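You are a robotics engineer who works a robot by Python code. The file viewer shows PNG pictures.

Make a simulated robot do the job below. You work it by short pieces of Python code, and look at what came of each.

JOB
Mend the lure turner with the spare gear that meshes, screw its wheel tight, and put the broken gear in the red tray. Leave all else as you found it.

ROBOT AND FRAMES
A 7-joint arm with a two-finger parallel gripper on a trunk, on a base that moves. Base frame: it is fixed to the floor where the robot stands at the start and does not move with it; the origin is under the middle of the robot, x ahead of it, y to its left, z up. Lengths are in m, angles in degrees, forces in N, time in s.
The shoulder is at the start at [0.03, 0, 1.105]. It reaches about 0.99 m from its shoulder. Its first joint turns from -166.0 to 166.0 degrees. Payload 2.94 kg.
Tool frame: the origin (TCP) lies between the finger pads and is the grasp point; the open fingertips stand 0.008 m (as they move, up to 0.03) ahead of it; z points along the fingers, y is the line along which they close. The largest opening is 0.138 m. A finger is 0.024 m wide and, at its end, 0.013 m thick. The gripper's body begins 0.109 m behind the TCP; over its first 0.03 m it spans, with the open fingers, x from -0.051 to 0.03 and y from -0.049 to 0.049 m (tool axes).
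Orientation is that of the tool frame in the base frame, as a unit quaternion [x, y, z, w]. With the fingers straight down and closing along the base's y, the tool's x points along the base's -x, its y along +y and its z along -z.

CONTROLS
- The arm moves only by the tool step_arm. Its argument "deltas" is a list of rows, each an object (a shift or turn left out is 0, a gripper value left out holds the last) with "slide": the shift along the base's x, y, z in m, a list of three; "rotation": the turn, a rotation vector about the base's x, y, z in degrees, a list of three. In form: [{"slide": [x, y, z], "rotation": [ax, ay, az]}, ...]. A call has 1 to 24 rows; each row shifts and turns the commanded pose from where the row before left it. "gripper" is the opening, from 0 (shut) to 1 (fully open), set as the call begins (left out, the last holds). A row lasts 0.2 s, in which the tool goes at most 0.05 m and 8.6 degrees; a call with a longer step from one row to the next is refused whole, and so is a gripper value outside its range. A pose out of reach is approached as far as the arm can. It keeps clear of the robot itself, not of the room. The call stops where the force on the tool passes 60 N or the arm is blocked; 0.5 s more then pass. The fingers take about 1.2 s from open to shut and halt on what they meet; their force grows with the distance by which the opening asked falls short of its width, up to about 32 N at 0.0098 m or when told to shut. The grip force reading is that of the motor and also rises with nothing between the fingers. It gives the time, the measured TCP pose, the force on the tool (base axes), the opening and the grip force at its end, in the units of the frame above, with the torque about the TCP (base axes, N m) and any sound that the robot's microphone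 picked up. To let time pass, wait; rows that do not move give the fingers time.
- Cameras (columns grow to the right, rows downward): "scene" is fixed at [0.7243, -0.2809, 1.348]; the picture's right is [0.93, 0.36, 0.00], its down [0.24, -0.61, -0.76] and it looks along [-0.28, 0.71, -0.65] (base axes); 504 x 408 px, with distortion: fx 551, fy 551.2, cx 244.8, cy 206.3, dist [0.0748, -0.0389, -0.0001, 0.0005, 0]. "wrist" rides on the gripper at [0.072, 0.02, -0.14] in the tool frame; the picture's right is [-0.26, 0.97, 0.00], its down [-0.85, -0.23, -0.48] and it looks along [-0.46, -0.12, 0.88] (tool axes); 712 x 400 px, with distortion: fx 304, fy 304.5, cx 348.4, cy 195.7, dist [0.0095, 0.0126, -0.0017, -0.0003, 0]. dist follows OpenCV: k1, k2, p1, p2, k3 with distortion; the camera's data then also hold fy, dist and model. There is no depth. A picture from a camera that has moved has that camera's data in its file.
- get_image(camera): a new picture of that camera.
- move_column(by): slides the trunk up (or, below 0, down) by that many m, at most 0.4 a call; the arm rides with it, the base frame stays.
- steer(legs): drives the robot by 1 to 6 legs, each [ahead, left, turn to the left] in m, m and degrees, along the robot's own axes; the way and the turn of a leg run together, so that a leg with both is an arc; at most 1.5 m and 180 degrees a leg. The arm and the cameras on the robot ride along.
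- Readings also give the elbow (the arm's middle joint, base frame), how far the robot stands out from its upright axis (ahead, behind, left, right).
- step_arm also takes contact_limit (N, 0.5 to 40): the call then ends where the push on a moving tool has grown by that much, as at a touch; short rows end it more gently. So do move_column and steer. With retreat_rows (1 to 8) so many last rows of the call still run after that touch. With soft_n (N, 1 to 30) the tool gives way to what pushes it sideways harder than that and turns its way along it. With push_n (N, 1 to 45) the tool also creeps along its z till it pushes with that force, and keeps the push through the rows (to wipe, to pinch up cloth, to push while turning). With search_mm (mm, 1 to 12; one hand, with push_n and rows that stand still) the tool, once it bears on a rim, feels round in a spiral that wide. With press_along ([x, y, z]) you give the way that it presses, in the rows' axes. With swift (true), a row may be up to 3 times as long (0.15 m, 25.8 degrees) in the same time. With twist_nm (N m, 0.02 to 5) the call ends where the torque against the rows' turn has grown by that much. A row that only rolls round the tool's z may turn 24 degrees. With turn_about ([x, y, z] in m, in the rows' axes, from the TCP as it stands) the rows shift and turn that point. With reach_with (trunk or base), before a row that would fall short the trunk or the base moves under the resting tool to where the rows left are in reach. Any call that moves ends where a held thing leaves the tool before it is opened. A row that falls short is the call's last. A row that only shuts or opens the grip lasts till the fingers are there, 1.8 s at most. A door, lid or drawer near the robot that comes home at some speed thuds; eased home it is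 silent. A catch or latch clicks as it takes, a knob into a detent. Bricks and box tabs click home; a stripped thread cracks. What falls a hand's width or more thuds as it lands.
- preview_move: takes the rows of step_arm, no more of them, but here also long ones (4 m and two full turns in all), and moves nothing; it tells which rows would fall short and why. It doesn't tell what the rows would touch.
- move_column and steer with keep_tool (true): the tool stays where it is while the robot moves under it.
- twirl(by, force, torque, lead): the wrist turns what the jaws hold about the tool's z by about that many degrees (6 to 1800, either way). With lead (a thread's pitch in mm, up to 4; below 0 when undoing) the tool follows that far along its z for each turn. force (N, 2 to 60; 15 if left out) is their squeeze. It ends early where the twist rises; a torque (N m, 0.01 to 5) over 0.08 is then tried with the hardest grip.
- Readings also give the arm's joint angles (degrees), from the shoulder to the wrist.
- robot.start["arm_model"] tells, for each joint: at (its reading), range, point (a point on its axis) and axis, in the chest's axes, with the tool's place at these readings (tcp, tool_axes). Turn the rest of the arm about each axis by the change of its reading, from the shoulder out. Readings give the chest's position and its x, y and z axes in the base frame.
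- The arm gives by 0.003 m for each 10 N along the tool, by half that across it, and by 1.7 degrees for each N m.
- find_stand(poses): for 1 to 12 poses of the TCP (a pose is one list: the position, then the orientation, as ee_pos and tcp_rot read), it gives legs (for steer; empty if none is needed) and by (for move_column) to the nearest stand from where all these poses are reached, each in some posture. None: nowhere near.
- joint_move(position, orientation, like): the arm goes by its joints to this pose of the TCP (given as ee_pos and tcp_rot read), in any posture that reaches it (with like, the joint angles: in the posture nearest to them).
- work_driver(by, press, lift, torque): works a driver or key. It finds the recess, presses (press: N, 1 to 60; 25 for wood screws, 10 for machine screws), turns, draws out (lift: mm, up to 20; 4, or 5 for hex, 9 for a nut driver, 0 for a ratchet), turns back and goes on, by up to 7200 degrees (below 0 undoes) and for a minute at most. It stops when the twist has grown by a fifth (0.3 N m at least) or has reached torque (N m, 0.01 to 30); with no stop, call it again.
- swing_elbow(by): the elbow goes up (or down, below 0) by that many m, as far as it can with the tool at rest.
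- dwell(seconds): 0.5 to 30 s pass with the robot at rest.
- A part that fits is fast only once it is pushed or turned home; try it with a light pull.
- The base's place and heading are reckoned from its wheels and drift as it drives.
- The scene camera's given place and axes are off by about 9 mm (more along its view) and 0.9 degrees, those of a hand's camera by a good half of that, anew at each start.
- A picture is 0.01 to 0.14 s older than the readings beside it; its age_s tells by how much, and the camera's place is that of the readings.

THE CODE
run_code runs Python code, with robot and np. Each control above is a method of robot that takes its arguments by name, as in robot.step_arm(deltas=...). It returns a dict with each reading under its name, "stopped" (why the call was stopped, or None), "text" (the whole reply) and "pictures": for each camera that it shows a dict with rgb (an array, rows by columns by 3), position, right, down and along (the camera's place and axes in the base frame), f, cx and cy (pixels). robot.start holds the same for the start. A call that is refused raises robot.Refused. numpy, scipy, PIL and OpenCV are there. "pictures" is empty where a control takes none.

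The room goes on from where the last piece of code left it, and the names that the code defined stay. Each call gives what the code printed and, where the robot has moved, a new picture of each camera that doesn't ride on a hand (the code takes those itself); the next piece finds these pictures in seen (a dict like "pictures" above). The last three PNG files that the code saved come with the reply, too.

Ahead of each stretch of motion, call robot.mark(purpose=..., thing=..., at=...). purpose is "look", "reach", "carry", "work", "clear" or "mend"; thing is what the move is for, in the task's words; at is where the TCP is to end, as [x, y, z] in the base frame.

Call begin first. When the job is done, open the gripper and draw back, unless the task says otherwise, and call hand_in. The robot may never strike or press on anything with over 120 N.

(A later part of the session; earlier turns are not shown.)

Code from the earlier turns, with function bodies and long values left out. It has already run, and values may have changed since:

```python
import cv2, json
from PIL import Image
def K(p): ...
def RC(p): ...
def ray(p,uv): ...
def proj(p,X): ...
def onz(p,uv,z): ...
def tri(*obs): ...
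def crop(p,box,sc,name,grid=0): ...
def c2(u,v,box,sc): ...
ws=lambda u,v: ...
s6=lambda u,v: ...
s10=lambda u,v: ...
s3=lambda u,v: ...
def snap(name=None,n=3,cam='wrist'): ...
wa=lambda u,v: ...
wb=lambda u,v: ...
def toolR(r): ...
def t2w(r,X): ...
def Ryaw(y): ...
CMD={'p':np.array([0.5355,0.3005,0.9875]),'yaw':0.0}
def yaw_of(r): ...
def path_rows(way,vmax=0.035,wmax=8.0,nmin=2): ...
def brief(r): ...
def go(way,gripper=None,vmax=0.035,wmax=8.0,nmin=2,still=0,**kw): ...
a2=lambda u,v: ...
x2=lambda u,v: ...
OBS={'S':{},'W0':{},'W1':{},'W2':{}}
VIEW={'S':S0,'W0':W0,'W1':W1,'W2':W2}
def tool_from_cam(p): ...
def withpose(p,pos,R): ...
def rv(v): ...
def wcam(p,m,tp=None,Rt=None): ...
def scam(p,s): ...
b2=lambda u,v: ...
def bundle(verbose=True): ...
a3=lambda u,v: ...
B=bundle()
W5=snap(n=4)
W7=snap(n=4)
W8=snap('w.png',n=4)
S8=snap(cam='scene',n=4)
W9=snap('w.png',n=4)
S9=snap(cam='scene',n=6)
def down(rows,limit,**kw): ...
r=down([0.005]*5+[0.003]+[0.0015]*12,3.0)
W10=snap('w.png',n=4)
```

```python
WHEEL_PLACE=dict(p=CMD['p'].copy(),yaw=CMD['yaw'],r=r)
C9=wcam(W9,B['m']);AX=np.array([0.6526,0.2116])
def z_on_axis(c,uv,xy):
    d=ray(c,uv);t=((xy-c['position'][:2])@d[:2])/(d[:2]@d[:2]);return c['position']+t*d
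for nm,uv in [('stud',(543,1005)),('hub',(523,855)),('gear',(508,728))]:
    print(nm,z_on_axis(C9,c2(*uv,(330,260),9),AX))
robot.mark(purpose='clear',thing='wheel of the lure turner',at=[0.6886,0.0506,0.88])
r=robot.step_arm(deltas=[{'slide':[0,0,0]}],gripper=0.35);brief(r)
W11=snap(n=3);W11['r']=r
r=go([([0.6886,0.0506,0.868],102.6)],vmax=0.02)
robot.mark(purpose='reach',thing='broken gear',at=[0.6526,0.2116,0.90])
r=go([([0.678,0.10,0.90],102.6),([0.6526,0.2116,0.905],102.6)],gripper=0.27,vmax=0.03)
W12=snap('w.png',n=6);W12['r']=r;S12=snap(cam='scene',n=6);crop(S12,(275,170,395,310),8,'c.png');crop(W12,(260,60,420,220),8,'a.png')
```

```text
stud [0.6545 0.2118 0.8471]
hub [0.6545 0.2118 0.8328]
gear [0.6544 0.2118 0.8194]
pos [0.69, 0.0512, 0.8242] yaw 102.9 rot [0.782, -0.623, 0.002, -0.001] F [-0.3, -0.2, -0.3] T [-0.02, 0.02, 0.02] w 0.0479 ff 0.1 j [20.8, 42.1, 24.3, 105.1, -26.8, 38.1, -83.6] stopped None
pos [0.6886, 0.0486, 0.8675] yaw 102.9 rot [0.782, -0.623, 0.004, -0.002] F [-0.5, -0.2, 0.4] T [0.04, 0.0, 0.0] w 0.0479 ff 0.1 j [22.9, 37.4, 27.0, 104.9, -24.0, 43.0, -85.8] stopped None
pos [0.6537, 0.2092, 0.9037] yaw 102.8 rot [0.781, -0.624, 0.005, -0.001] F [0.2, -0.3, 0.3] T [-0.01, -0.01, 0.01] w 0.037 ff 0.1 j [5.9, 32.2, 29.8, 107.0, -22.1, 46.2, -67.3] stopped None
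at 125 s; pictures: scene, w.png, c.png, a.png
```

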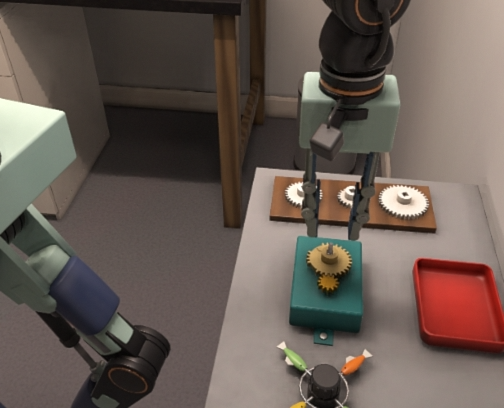

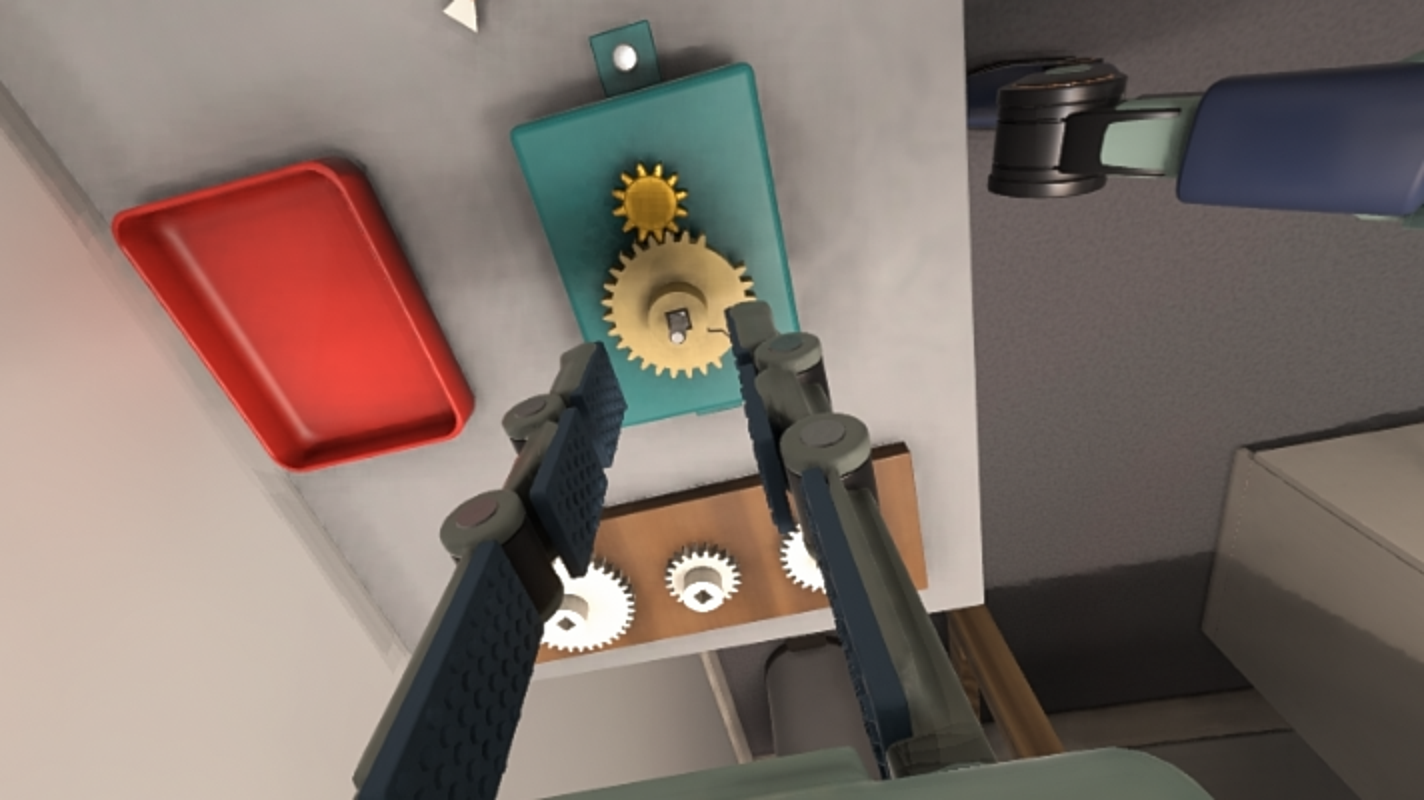

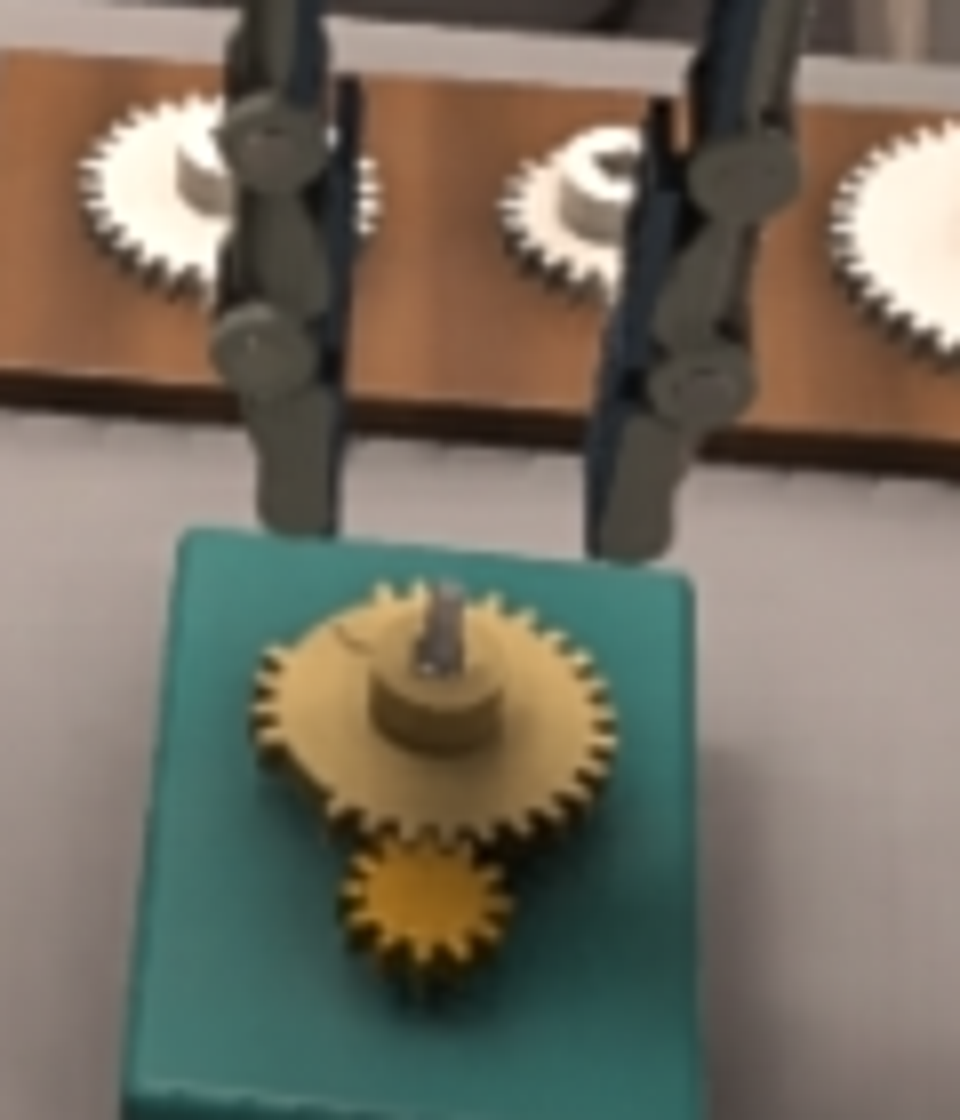

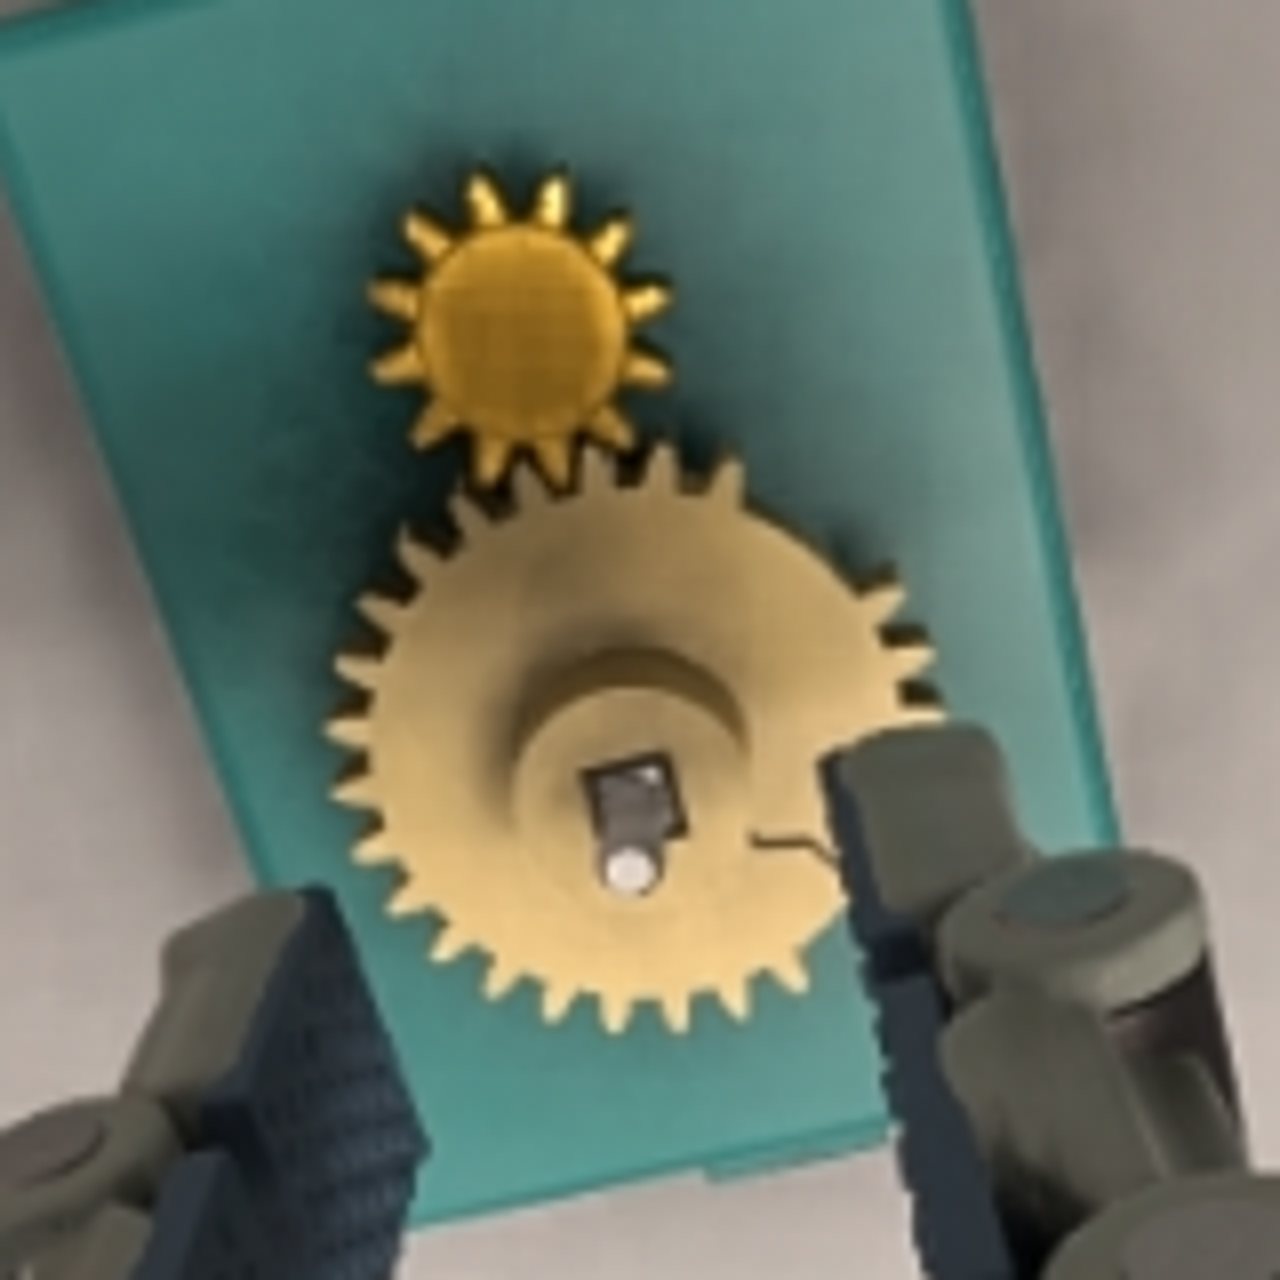

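```python
a12=lambda u,v:c2(u,v,(260,60),8); s8=lambda u,v:c2(u,v,(275,170),8); a9=lambda u,v:c2(u,v,(330,260),9)
VIEW['W12']=W12;VIEW['W9']=W9;VIEW['W5']=W5;VIEW['W7']=W7;VIEW['W8']=W8
a5=lambda u,v:c2(u,v,(200,30),4)
OBS['W12']={'stud':a12(630,871),'pin':a12(520,331),'bore':a12(634,803),'rivet2':x2(625,57),'g2hole':x2(704,596),'g3hole':x2(566,624),'board_fl':x2(910,452),'board_bl':x2(927,586),'tc1':x2(983,603),'tab3':x2(590,37),'tab4':x2(647,19)}
OBS['W9']={'stud':a9(543,1008),'pin':a9(428,455),'rivet2':x2(725,461),'tab3':x2(695,443)}
OBS['W5']={'pin':a5(498,290),'board_fl':a5(1021,818),'board_fr':a5(96,1001)}
OBS['W7']={'tab2':a5(214,306),'rivet':a5(255,370),'tab3':a5(993,424),'tab4':a5(962,521)}
OBS['W8']={'tc2':x2(1130,158),'rivet2':x2(690,247),'tab3':x2(686,216),'g2hole':x2(357,551),'g3hole':x2(217,480),'board_fr':x2(196,352),'board_br':x2(132,471)}
OBS['S'].update({'stud':s8(449,591),'pin':s8(427,898),'rivet2':s6(440,1056),'tab4':s6(384,1098),'tab3':s6(497,1110),'bore':s8(438,660)})
B=bundle()
```

```text
S rms 0.26 {'knobtop': (np.float64(-0.0), np.float64(1.1))}
W0 rms 0.20 {}
W1 rms 0.27 {'tc2': (np.float64(-0.9), np.float64(0.3))}
W2 rms 0.24 {'tc2': (np.float64(-0.0), np.float64(-0.9))}
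W3 rms 0.13 {}
W12 rms 0.13 {}
W9 rms 0.19 {}
W5 rms 0.10 {}
W7 rms 0.18 {}
W8 rms 0.24 {}
W1 w [ 0.2 -0.2];W1 w [-0.1 -0.7];W1 w [0.2 0.9];W1 w [-0.1 -0. ];W2 w [0.2 0.2];W2 w [-0.3  0.1];W2 w [-0.5 -1.2];W1 s [ 0.1 -0.4];W1 s [-0.6 -0.2];W2 s [-0.2 -1.2];W2 s [-0.7  0.2];W3 w [-1.7 -1.3];W3 w [0.  0.2];W3 w [ 0.2 -0.1];W3 s [ 0.4 -0.2];W3 s [-0.8 -0.3];
cost 80.50096445419325 
m [0.0036 0.0058 0.0009] [-0.5826 -0.0851 -0.2708] sd [0.0004 0.0004 0.0011] 
s [ 0.0036 -0.012   0.0074] [-1.131   0.2882 -1.1726] drift [ 0.0008  0.0008 -0.003 ] hw 0.011750688080916909 dw 0.0003235129019494175 tz [0.008  0.0287 0.0286] [0.001  0.0011 0.0011]
[[ 0.      0.      0.0001  0.0009 -0.0007 -0.0002]
 [ 0.0005  0.0007  0.0005 -0.0048  0.0011 -0.0008]
 [ 0.0002 -0.0009 -0.0005  0.001  -0.0021  0.0008]
 [ 0.0008  0.0003 -0.0001  0.0004 -0.0006 -0.0008]
 [-0.0004  0.0018 -0.0002  0.0009 -0.0003  0.0005]
 [-0.0002  0.0008  0.0005  0.0013 -0.0002  0.0006]
 [ 0.     -0.0003  0.0001  0.      0.001   0.0001]
 [-0.0012 -0.0011  0.0001 -0.0014  0.0014  0.    ]
 [-0.     -0.0007 -0.0005 -0.0001 -0.0016  0.0018]]
board_bl [0.5183 0.4053 0.7795] [0.0007 0.0009 0.0014]
board_br [0.7605 0.4619 0.7795] [0.0008 0.0011 0.0015]
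board_fl [0.5405 0.3096 0.779 ] [0.0005 0.0006 0.0013]
board_fr [0.7823 0.3652 0.7801] [0.0007 0.0008 0.0014]
bore [0.6541 0.2104 0.835 ] [0.0004 0.0008 0.0018]
eg [0.6228 0.2294 0.8542] [0.0003 0.0004 0.0011]
eo [0.672  0.2422 0.8543] [0.0003 0.0004 0.0012]
ey [0.6356 0.1802 0.8546] [0.0003 0.0004 0.0012]
g1hole [0.5771 0.3689 0.801 ] [0.0006 0.0007 0.0013]
g2hole [0.6504 0.3859 0.8005] [0.0006 0.0007 0.0013]
g3hole [0.7284 0.4038 0.8008] [0.0007 0.0008 0.0013]
g_ccw [0.5879 0.2465 0.8512] [0.0004 0.0004 0.0011]
g_cw [0.595  0.2571 0.8514] [0.0004 0.0004 0.0012]
h_ccw [0.7193 0.1754 0.8523] [0.0005 0.0005 0.0012]
h_cw [0.7128 0.1647 0.8519] [0.0005 0.0005 0.0012]
knobtop [0.6535 0.2111 0.8753] [0.0004 0.0004 0.0012]
o_ccw [0.6893 0.2769 0.8516] [0.0004 0.0004 0.0012]
o_cw [0.6999 0.27   0.852 ] [0.0004 0.0004 0.0012]
pin [0.6623 0.1709 0.8233] [0.0003 0.0005 0.0013]
rivet [0.6401 0.2765 0.7734] [0.0004 0.0004 0.0013]
rivet2 [0.6717 0.126  0.7738] [0.0004 0.0005 0.0014]
stud [0.6542 0.2108 0.85  ] [0.0003 0.0007 0.0014]
tab1 [0.6266 0.2833 0.7699] [0.0005 0.0005 0.0014]
tab2 [0.6495 0.2885 0.7697] [0.0004 0.0005 0.0014]
tab3 [0.6849 0.1188 0.7703] [0.0004 0.0004 0.0013]
tab4 [0.6624 0.1139 0.7708] [0.0004 0.0005 0.0014]
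tc1 [0.4762 0.433  0.768 ] [0.0008 0.001  0.0015]
tc2 [ 0.5789 -0.0644  0.7655] [0.0008 0.0011 0.0016]
y_ccw [0.6183 0.1455 0.8521] [0.0004 0.0005 0.0012]
y_cw [0.608  0.152  0.8514] [0.0004 0.0004 0.0012]
at 125 s; pictures: none, as the robot has not moved
```

```python
from scipy.ndimage import map_coordinates
from PIL import ImageDraw
def ortho(c,xy,z,half=0.04,n=640):
    g=np.linspace(-half,half,n);xx,yy=np.meshgrid(xy[0]+g,xy[1]-g)
    uv=proj(c,np.c_[xx.ravel(),yy.ravel(),np.full(n*n,z)]).astype(np.float32)
    return cv2.remap(c['rgb'],uv[:,0].reshape(n,n),uv[:,1].reshape(n,n),cv2.INTER_CUBIC)
def ring(c,xy,z,rad,n=720,ch=None):
    a=np.arange(n)*2*np.pi/n
    uv=proj(c,np.c_[xy[0]+rad*np.cos(a),xy[1]+rad*np.sin(a),np.full(n,z)])
    im=c['rgb'].astype(float);im=im.mean(2) if ch is None else im[...,ch]
    return a,map_coordinates(im,[uv[:,1],uv[:,0]],order=3,mode='nearest')
def teeth(c,xy,z,rad,ch=0,Ns=range(10,50)):
    a,v=ring(c,xy,z,rad,ch=ch);v=v-v.mean()
    F={N:(v*np.exp(1j*N*a)).mean() for N in Ns};N=max(F,key=lambda k:abs(F[k]))
    return N,round(abs(F[N]),1),round(np.degrees(np.angle(F[N]))/N,2)
C=B['cams'];X=B['X']
ims=[ortho(C['W12'],(0.654,0.211),0.8228),ortho(C['W1'],X['g1hole'],0.789),ortho(C['W12'],(0.654,0.211),0.835,0.012),ortho(C['W1'],X['g1hole'],0.801,0.012)]
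Image.fromarray(np.vstack([np.hstack(ims[:2]),np.hstack(ims[2:])])).save('a.png')
for rad in [0.026,0.027,0.028,0.029,0.030]:
    print(rad,teeth(C['W12'],(0.654,0.211),0.8228,rad),teeth(C['W1'],X['g1hole'],0.789,rad,2))
for rad in [0.018,0.019,0.020,0.021]: print(rad,teeth(C['W1'],X['g2hole'],0.789,rad,2))
for rad in [0.036,0.037,0.038,0.039]: print(rad,teeth(C['W1'],X['g3hole'],0.789,rad,2))
print(teeth(C['W12'],X['pin'],0.823,0.012), np.linalg.norm(X['pin'][:2]-X['stud'][:2]),np.degrees(np.arctan2(*(X['pin']-X['stud'])[[1,0]])))
```

```text
0.026 (28, np.float64(20.4), np.float64(5.14)) (28, np.float64(34.8), np.float64(5.85))
0.027 (28, np.float64(26.8), np.float64(5.05)) (28, np.float64(48.6), np.float64(5.84))
0.028 (28, np.float64(25.3), np.float64(4.99)) (28, np.float64(46.5), np.float64(5.82))
0.029 (28, np.float64(17.5), np.float64(4.93)) (28, np.float64(33.3), np.float64(5.82))
0.03 (28, np.float64(3.6), np.float64(4.65)) (28, np.float64(10.4), np.float64(5.96))
0.018 (20, np.float64(24.1), np.float64(-6.89))
0.019 (20, np.float64(36.9), np.float64(-6.87))
0.02 (20, np.float64(37.8), np.float64(-6.92))
0.021 (20, np.float64(28.2), np.float64(-7.02))
0.036 (36, np.float64(31.9), np.float64(3.03))
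0.037 (36, np.float64(24.2), np.float64(2.99))
0.038 (36, np.float64(11.6), np.float64(2.94))
0.039 (36, np.float64(3.0), np.float64(2.86))
(12, np.float64(35.2), np.float64(12.1)) 0.04072575865206951 -78.39236104843722
at 125 s; pictures: a.png
```

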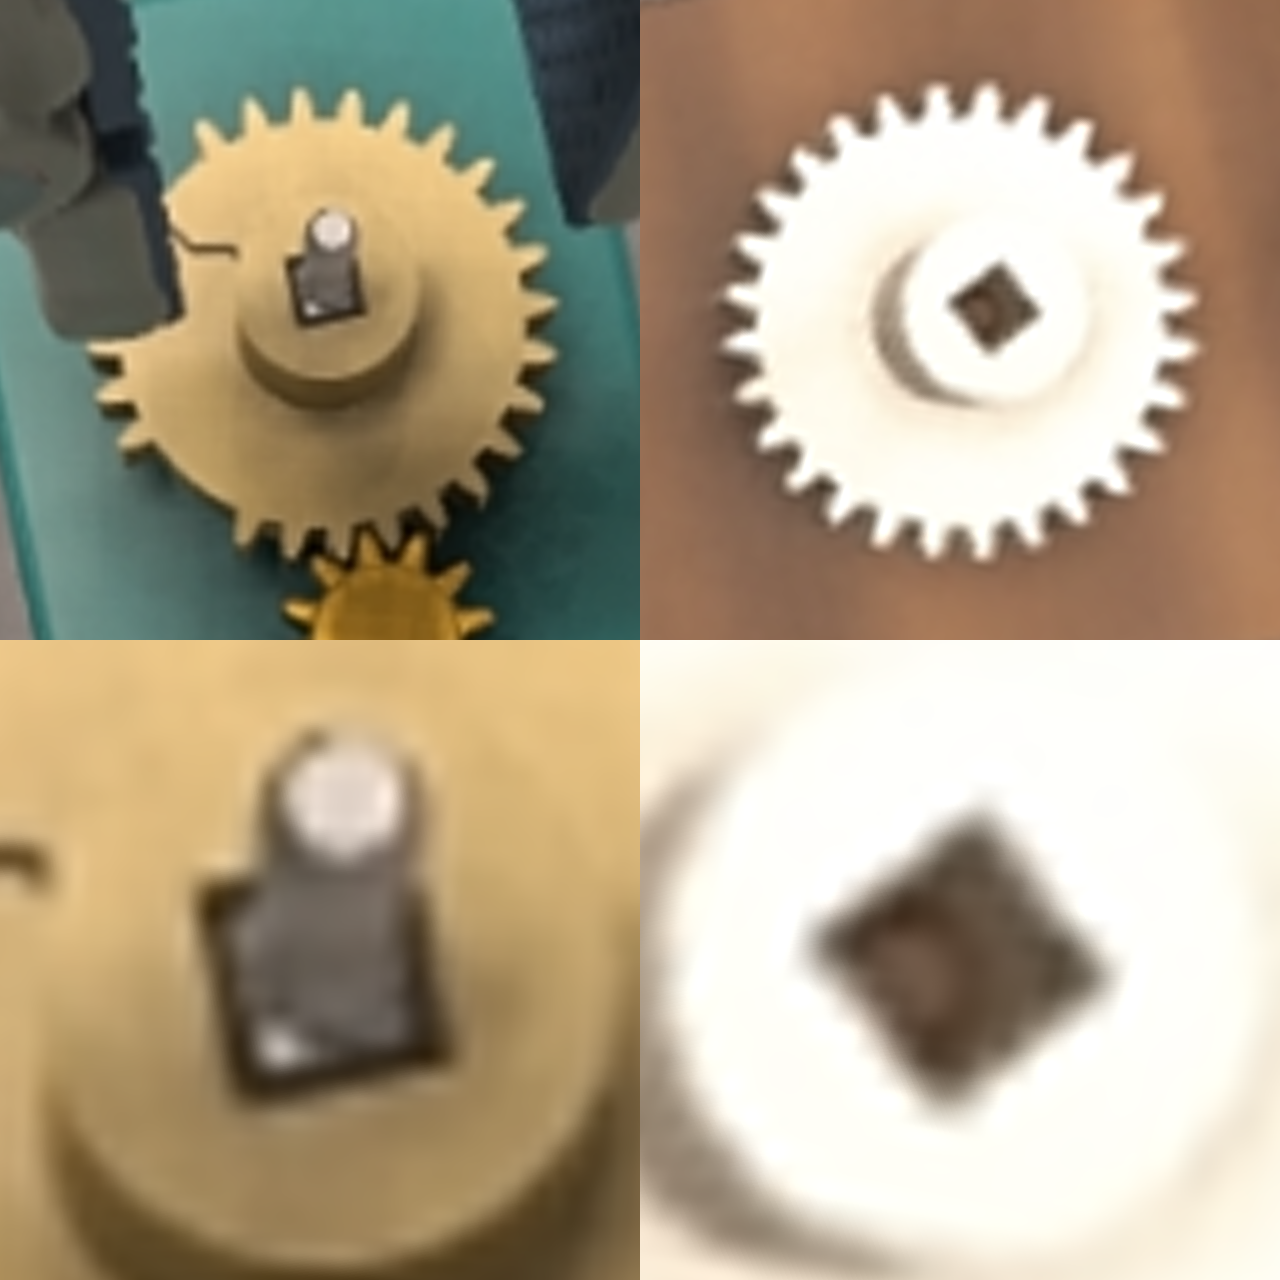

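```python
for v in B['tools']: 
    tp,Rt=B['tools'][v];print(v,tp,Rt[:,2],tool_from_cam(VIEW[v])[0],VIEW[v].get('r',{}).get('ee_pos'))
print(CMD)
robot.mark(purpose='reach',thing='broken gear',at=[0.654,0.211,0.8545])
r=go([([0.6538,0.2114,0.875],102.6),([0.6538,0.2114,0.8548],102.6)],vmax=0.012)
W13=snap(n=5);W13['r']=r;S13=snap(cam='scene',n=5);crop(S13,(275,190,395,310),8,'c.png');crop(W13,(240,60,440,270),6,'a.png')
```

```text
W0 [0.3662 0.2318 0.9869] [-0.0016 -0.0001 -1.    ] [0.3647 0.2321 0.9868] None
W1 [0.5355 0.3003 0.9875] [-0.0006 -0.0041 -1.0001] [0.535  0.2997 0.987 ] [0.536, 0.3002, 0.9879]
W2 [0.6493 0.2063 0.9542] [-0.0017  0.0004 -1.    ] [0.6491 0.2072 0.9547] [0.6477, 0.2067, 0.9559]
W3 [0.6529 0.2119 0.8892] [-0.0033 -0.0004 -1.    ] [0.652  0.2116 0.8894] [0.6539, 0.2123, 0.8897]
W12 [0.6543 0.2082 0.903 ] [ 0.0079 -0.0033 -1.    ] [0.6547 0.2064 0.9032] [0.6537, 0.2092, 0.9037]
W9 [0.6883 0.0492 0.8589] [ 0.0084  0.0002 -0.9999] [0.6885 0.0485 0.8584] [0.6885, 0.05, 0.8584]
W5 [0.6542 0.21   0.8888] [ 0.0029 -0.0005 -1.0001] [0.6542 0.2103 0.8886] [0.6536, 0.2107, 0.8902]
W7 [0.6543 0.211  0.8983] [-0.0045  0.0049 -1.    ] [0.6554 0.2121 0.8983] [0.6546, 0.2125, 0.8994]
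W8 [0.6738 0.1295 0.9342] [ 0.0097  0.0027 -0.9999] [0.6738 0.1302 0.9348] [0.6725, 0.1293, 0.9355]
{'p': array([0.6526, 0.2116, 0.905 ]), 'yaw': np.float64(102.6)}
pos [0.6547, 0.2117, 0.8522] yaw 102.8 rot [0.781, -0.624, 0.003, -0.001] F [0.2, 0.2, 0.4] T [0.0, 0.02, 0.0] w 0.037 ff 0.1 j [3.3, 37.6, 26.8, 107.7, -25.5, 40.4, -64.4] stopped None
at 127 s; pictures: scene, c.png, a.png
```

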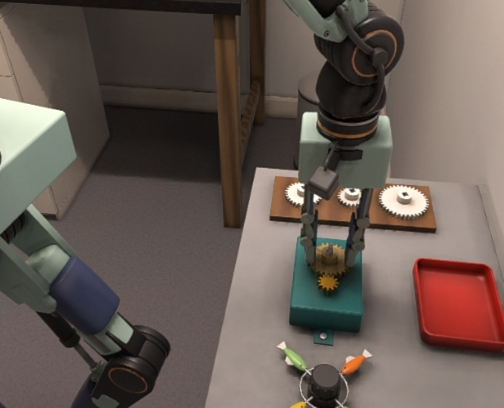

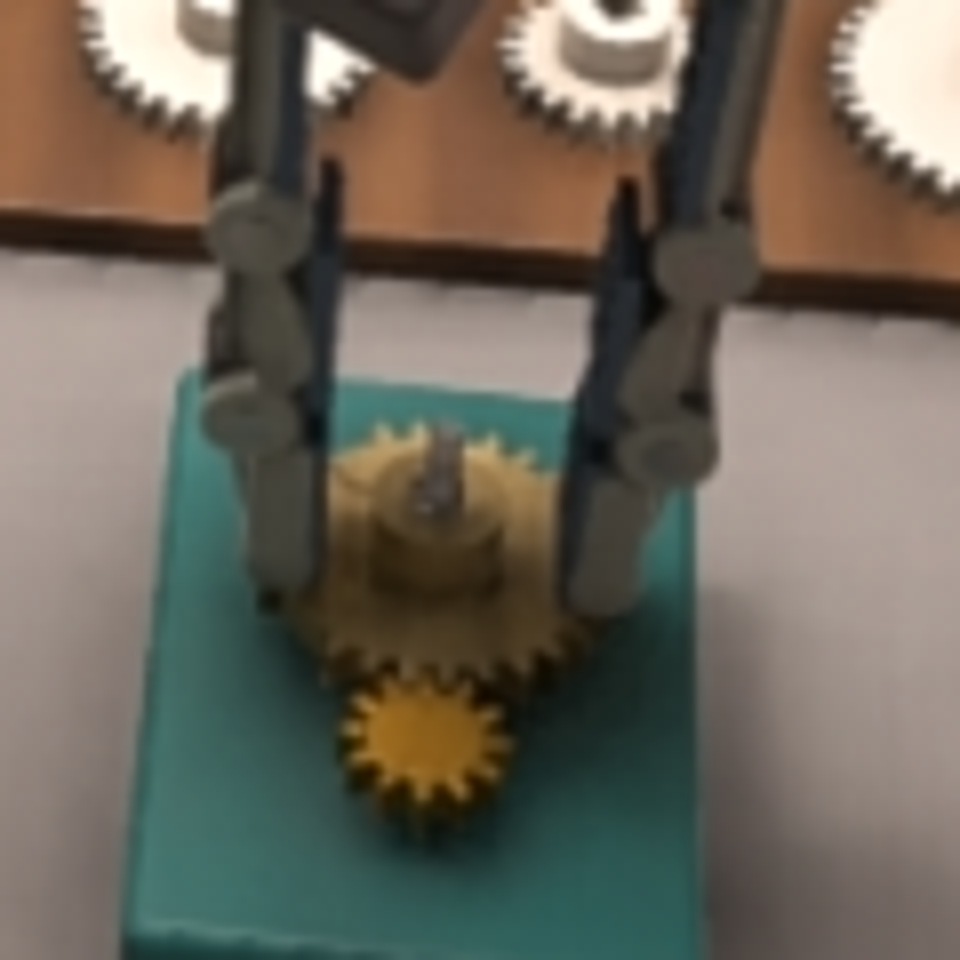

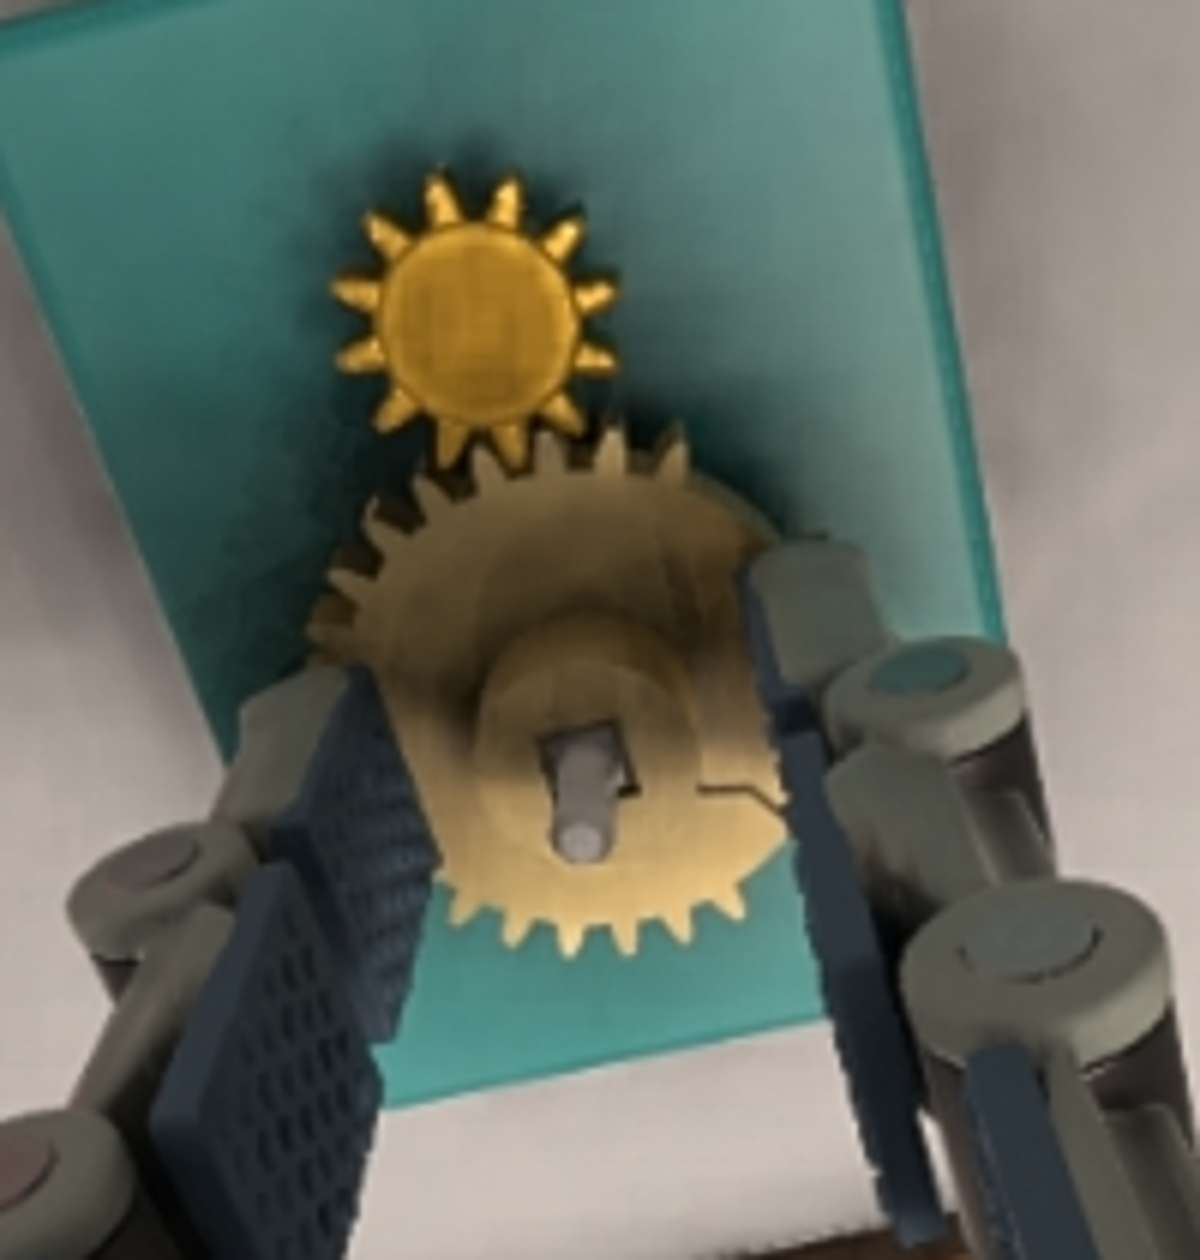

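```python
r=robot.step_arm(deltas=[{'slide':[0,0,0.001]}]+[{'slide':[0,0,0]}]*3,gripper=0.11);brief(r);print(r['text'])
CMD['p']+=[0,0,0.001]
W14=snap(n=6);W14['r']=r;S14=snap(cam='scene',n=5);crop(S14,(275,190,395,310),8,'c.png');crop(W14,(240,60,440,270),6,'a.png')
REF=dict(p=CMD['p'].copy(),r=r)
```

```text
pos [0.6532, 0.212, 0.8546] yaw 102.8 rot [0.781, -0.624, 0.003, -0.001] F [-0.2, 0.3, 0.4] T [-0.01, 0.01, 0.05] w 0.0222 ff 17.7 j [3.3, 37.4, 26.9, 107.8, -25.4, 40.4, -64.5] stopped None
time_s: 127.8
ee_pos: [0.6532, 0.212, 0.8546]
tcp_rot: [0.781, -0.624, 0.003, -0.001]
ft_force: [-0.2, 0.3, 0.4]
mean force: [-0.46, 0.19, 0.34]
ft_torque: [-0.01, 0.01, 0.05]
gripper_width: 0.0222
finger_force: 17.7
joint angles: [3.3, 37.4, 26.9, 107.8, -25.4, 40.4, -64.5]
elbow: [0.4479, 0.0698, 1.3736]
joints allow a turn about the tool's z of: [310.0, -140.0]
trunk travel left (down, up): [-0.325, 0.128]
robot x, y, heading: [0.174, 0.0701, 0.1]
stands out: [0.534, 0.283, 0.283, 0.283]
chest position: [0.1707, 0.0696, 1.1053]
chest axes: [[1.0, -0.0021, 0.0], [0.0021, 1.0, 0.0], [0.0, 0.0, 1.0]]
at 128 s; pictures: scene, c.png, a.png
```

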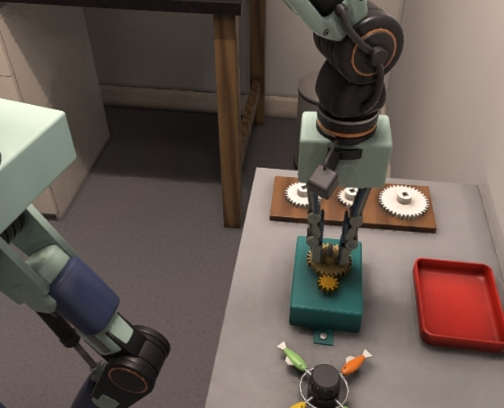

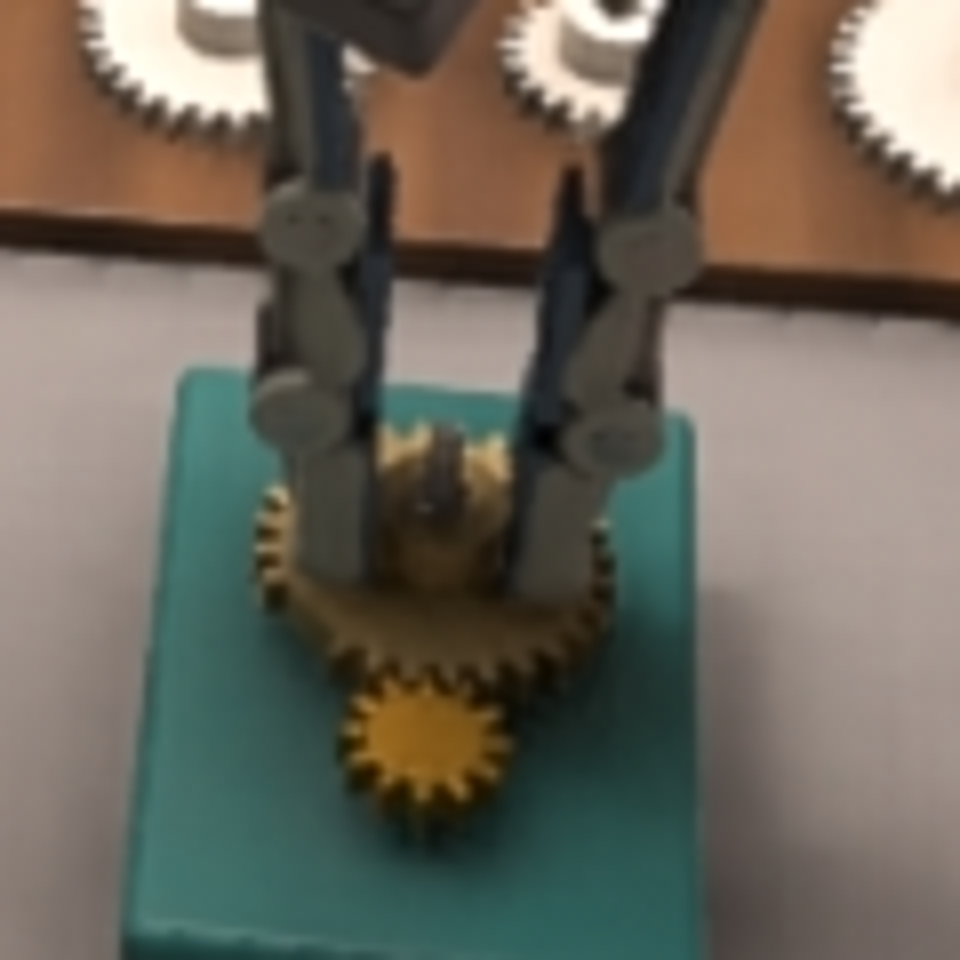

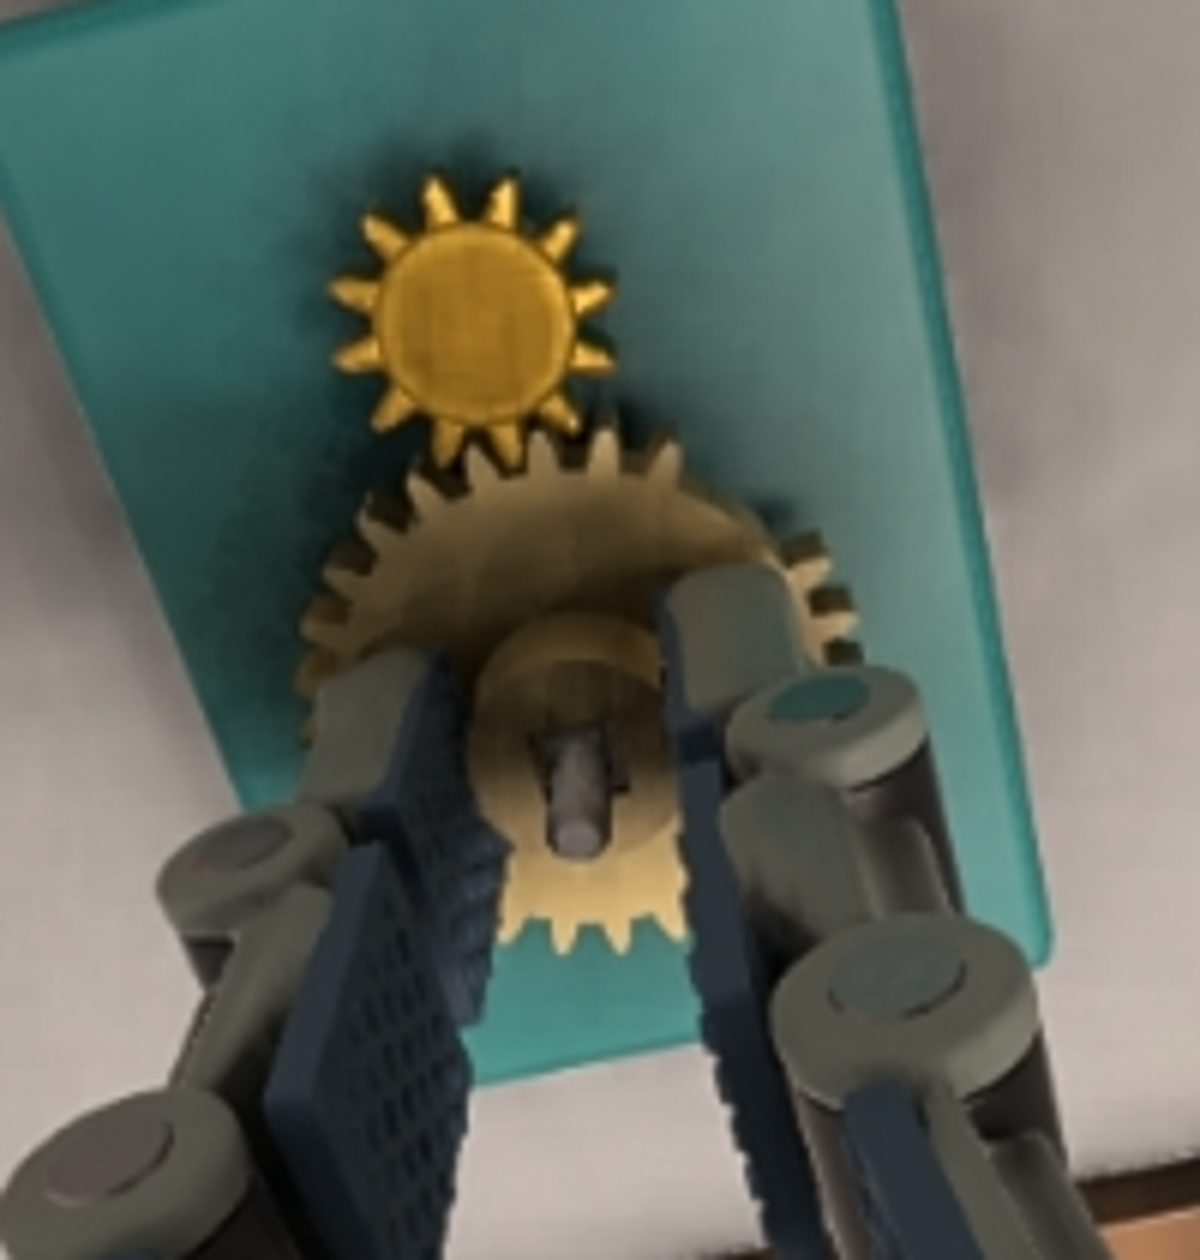

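```python
ims=[ortho(C[v],(0.815,0.235),0.793,0.11,500) for v in ['S','W12','W2','W8']]
Image.fromarray(np.vstack([np.hstack(ims[:2]),np.hstack(ims[2:])])).save('t.png')
robot.mark(purpose='carry',thing='broken gear',at=[0.815,0.235,0.815])
r=robot.step_arm(deltas=[{'slide':[0,0,d]} for d in [0.002,0.003,0.004]+[0.005]*8],contact_limit=12);brief(r)
if r['stopped']: print(r['text'])
else: CMD['p']+=[0,0,0.049]
W15=snap(n=6);W15['r']=r;S15=snap(cam='scene',n=5);crop(S15,(275,170,395,310),8,'c.png');crop(W15,(240,60,440,270),6,'a.png')
```

```text
pos [0.6546, 0.2109, 0.9052] yaw 102.8 rot [0.782, -0.624, 0.003, -0.001] F [0.4, -0.8, 0.3] T [-0.03, 0.02, 0.02] w 0.0222 ff 18.1 j [5.8, 32.2, 29.9, 106.9, -21.9, 46.3, -67.4] stopped None
at 130 s; pictures: scene, t.png, c.png, a.png
```

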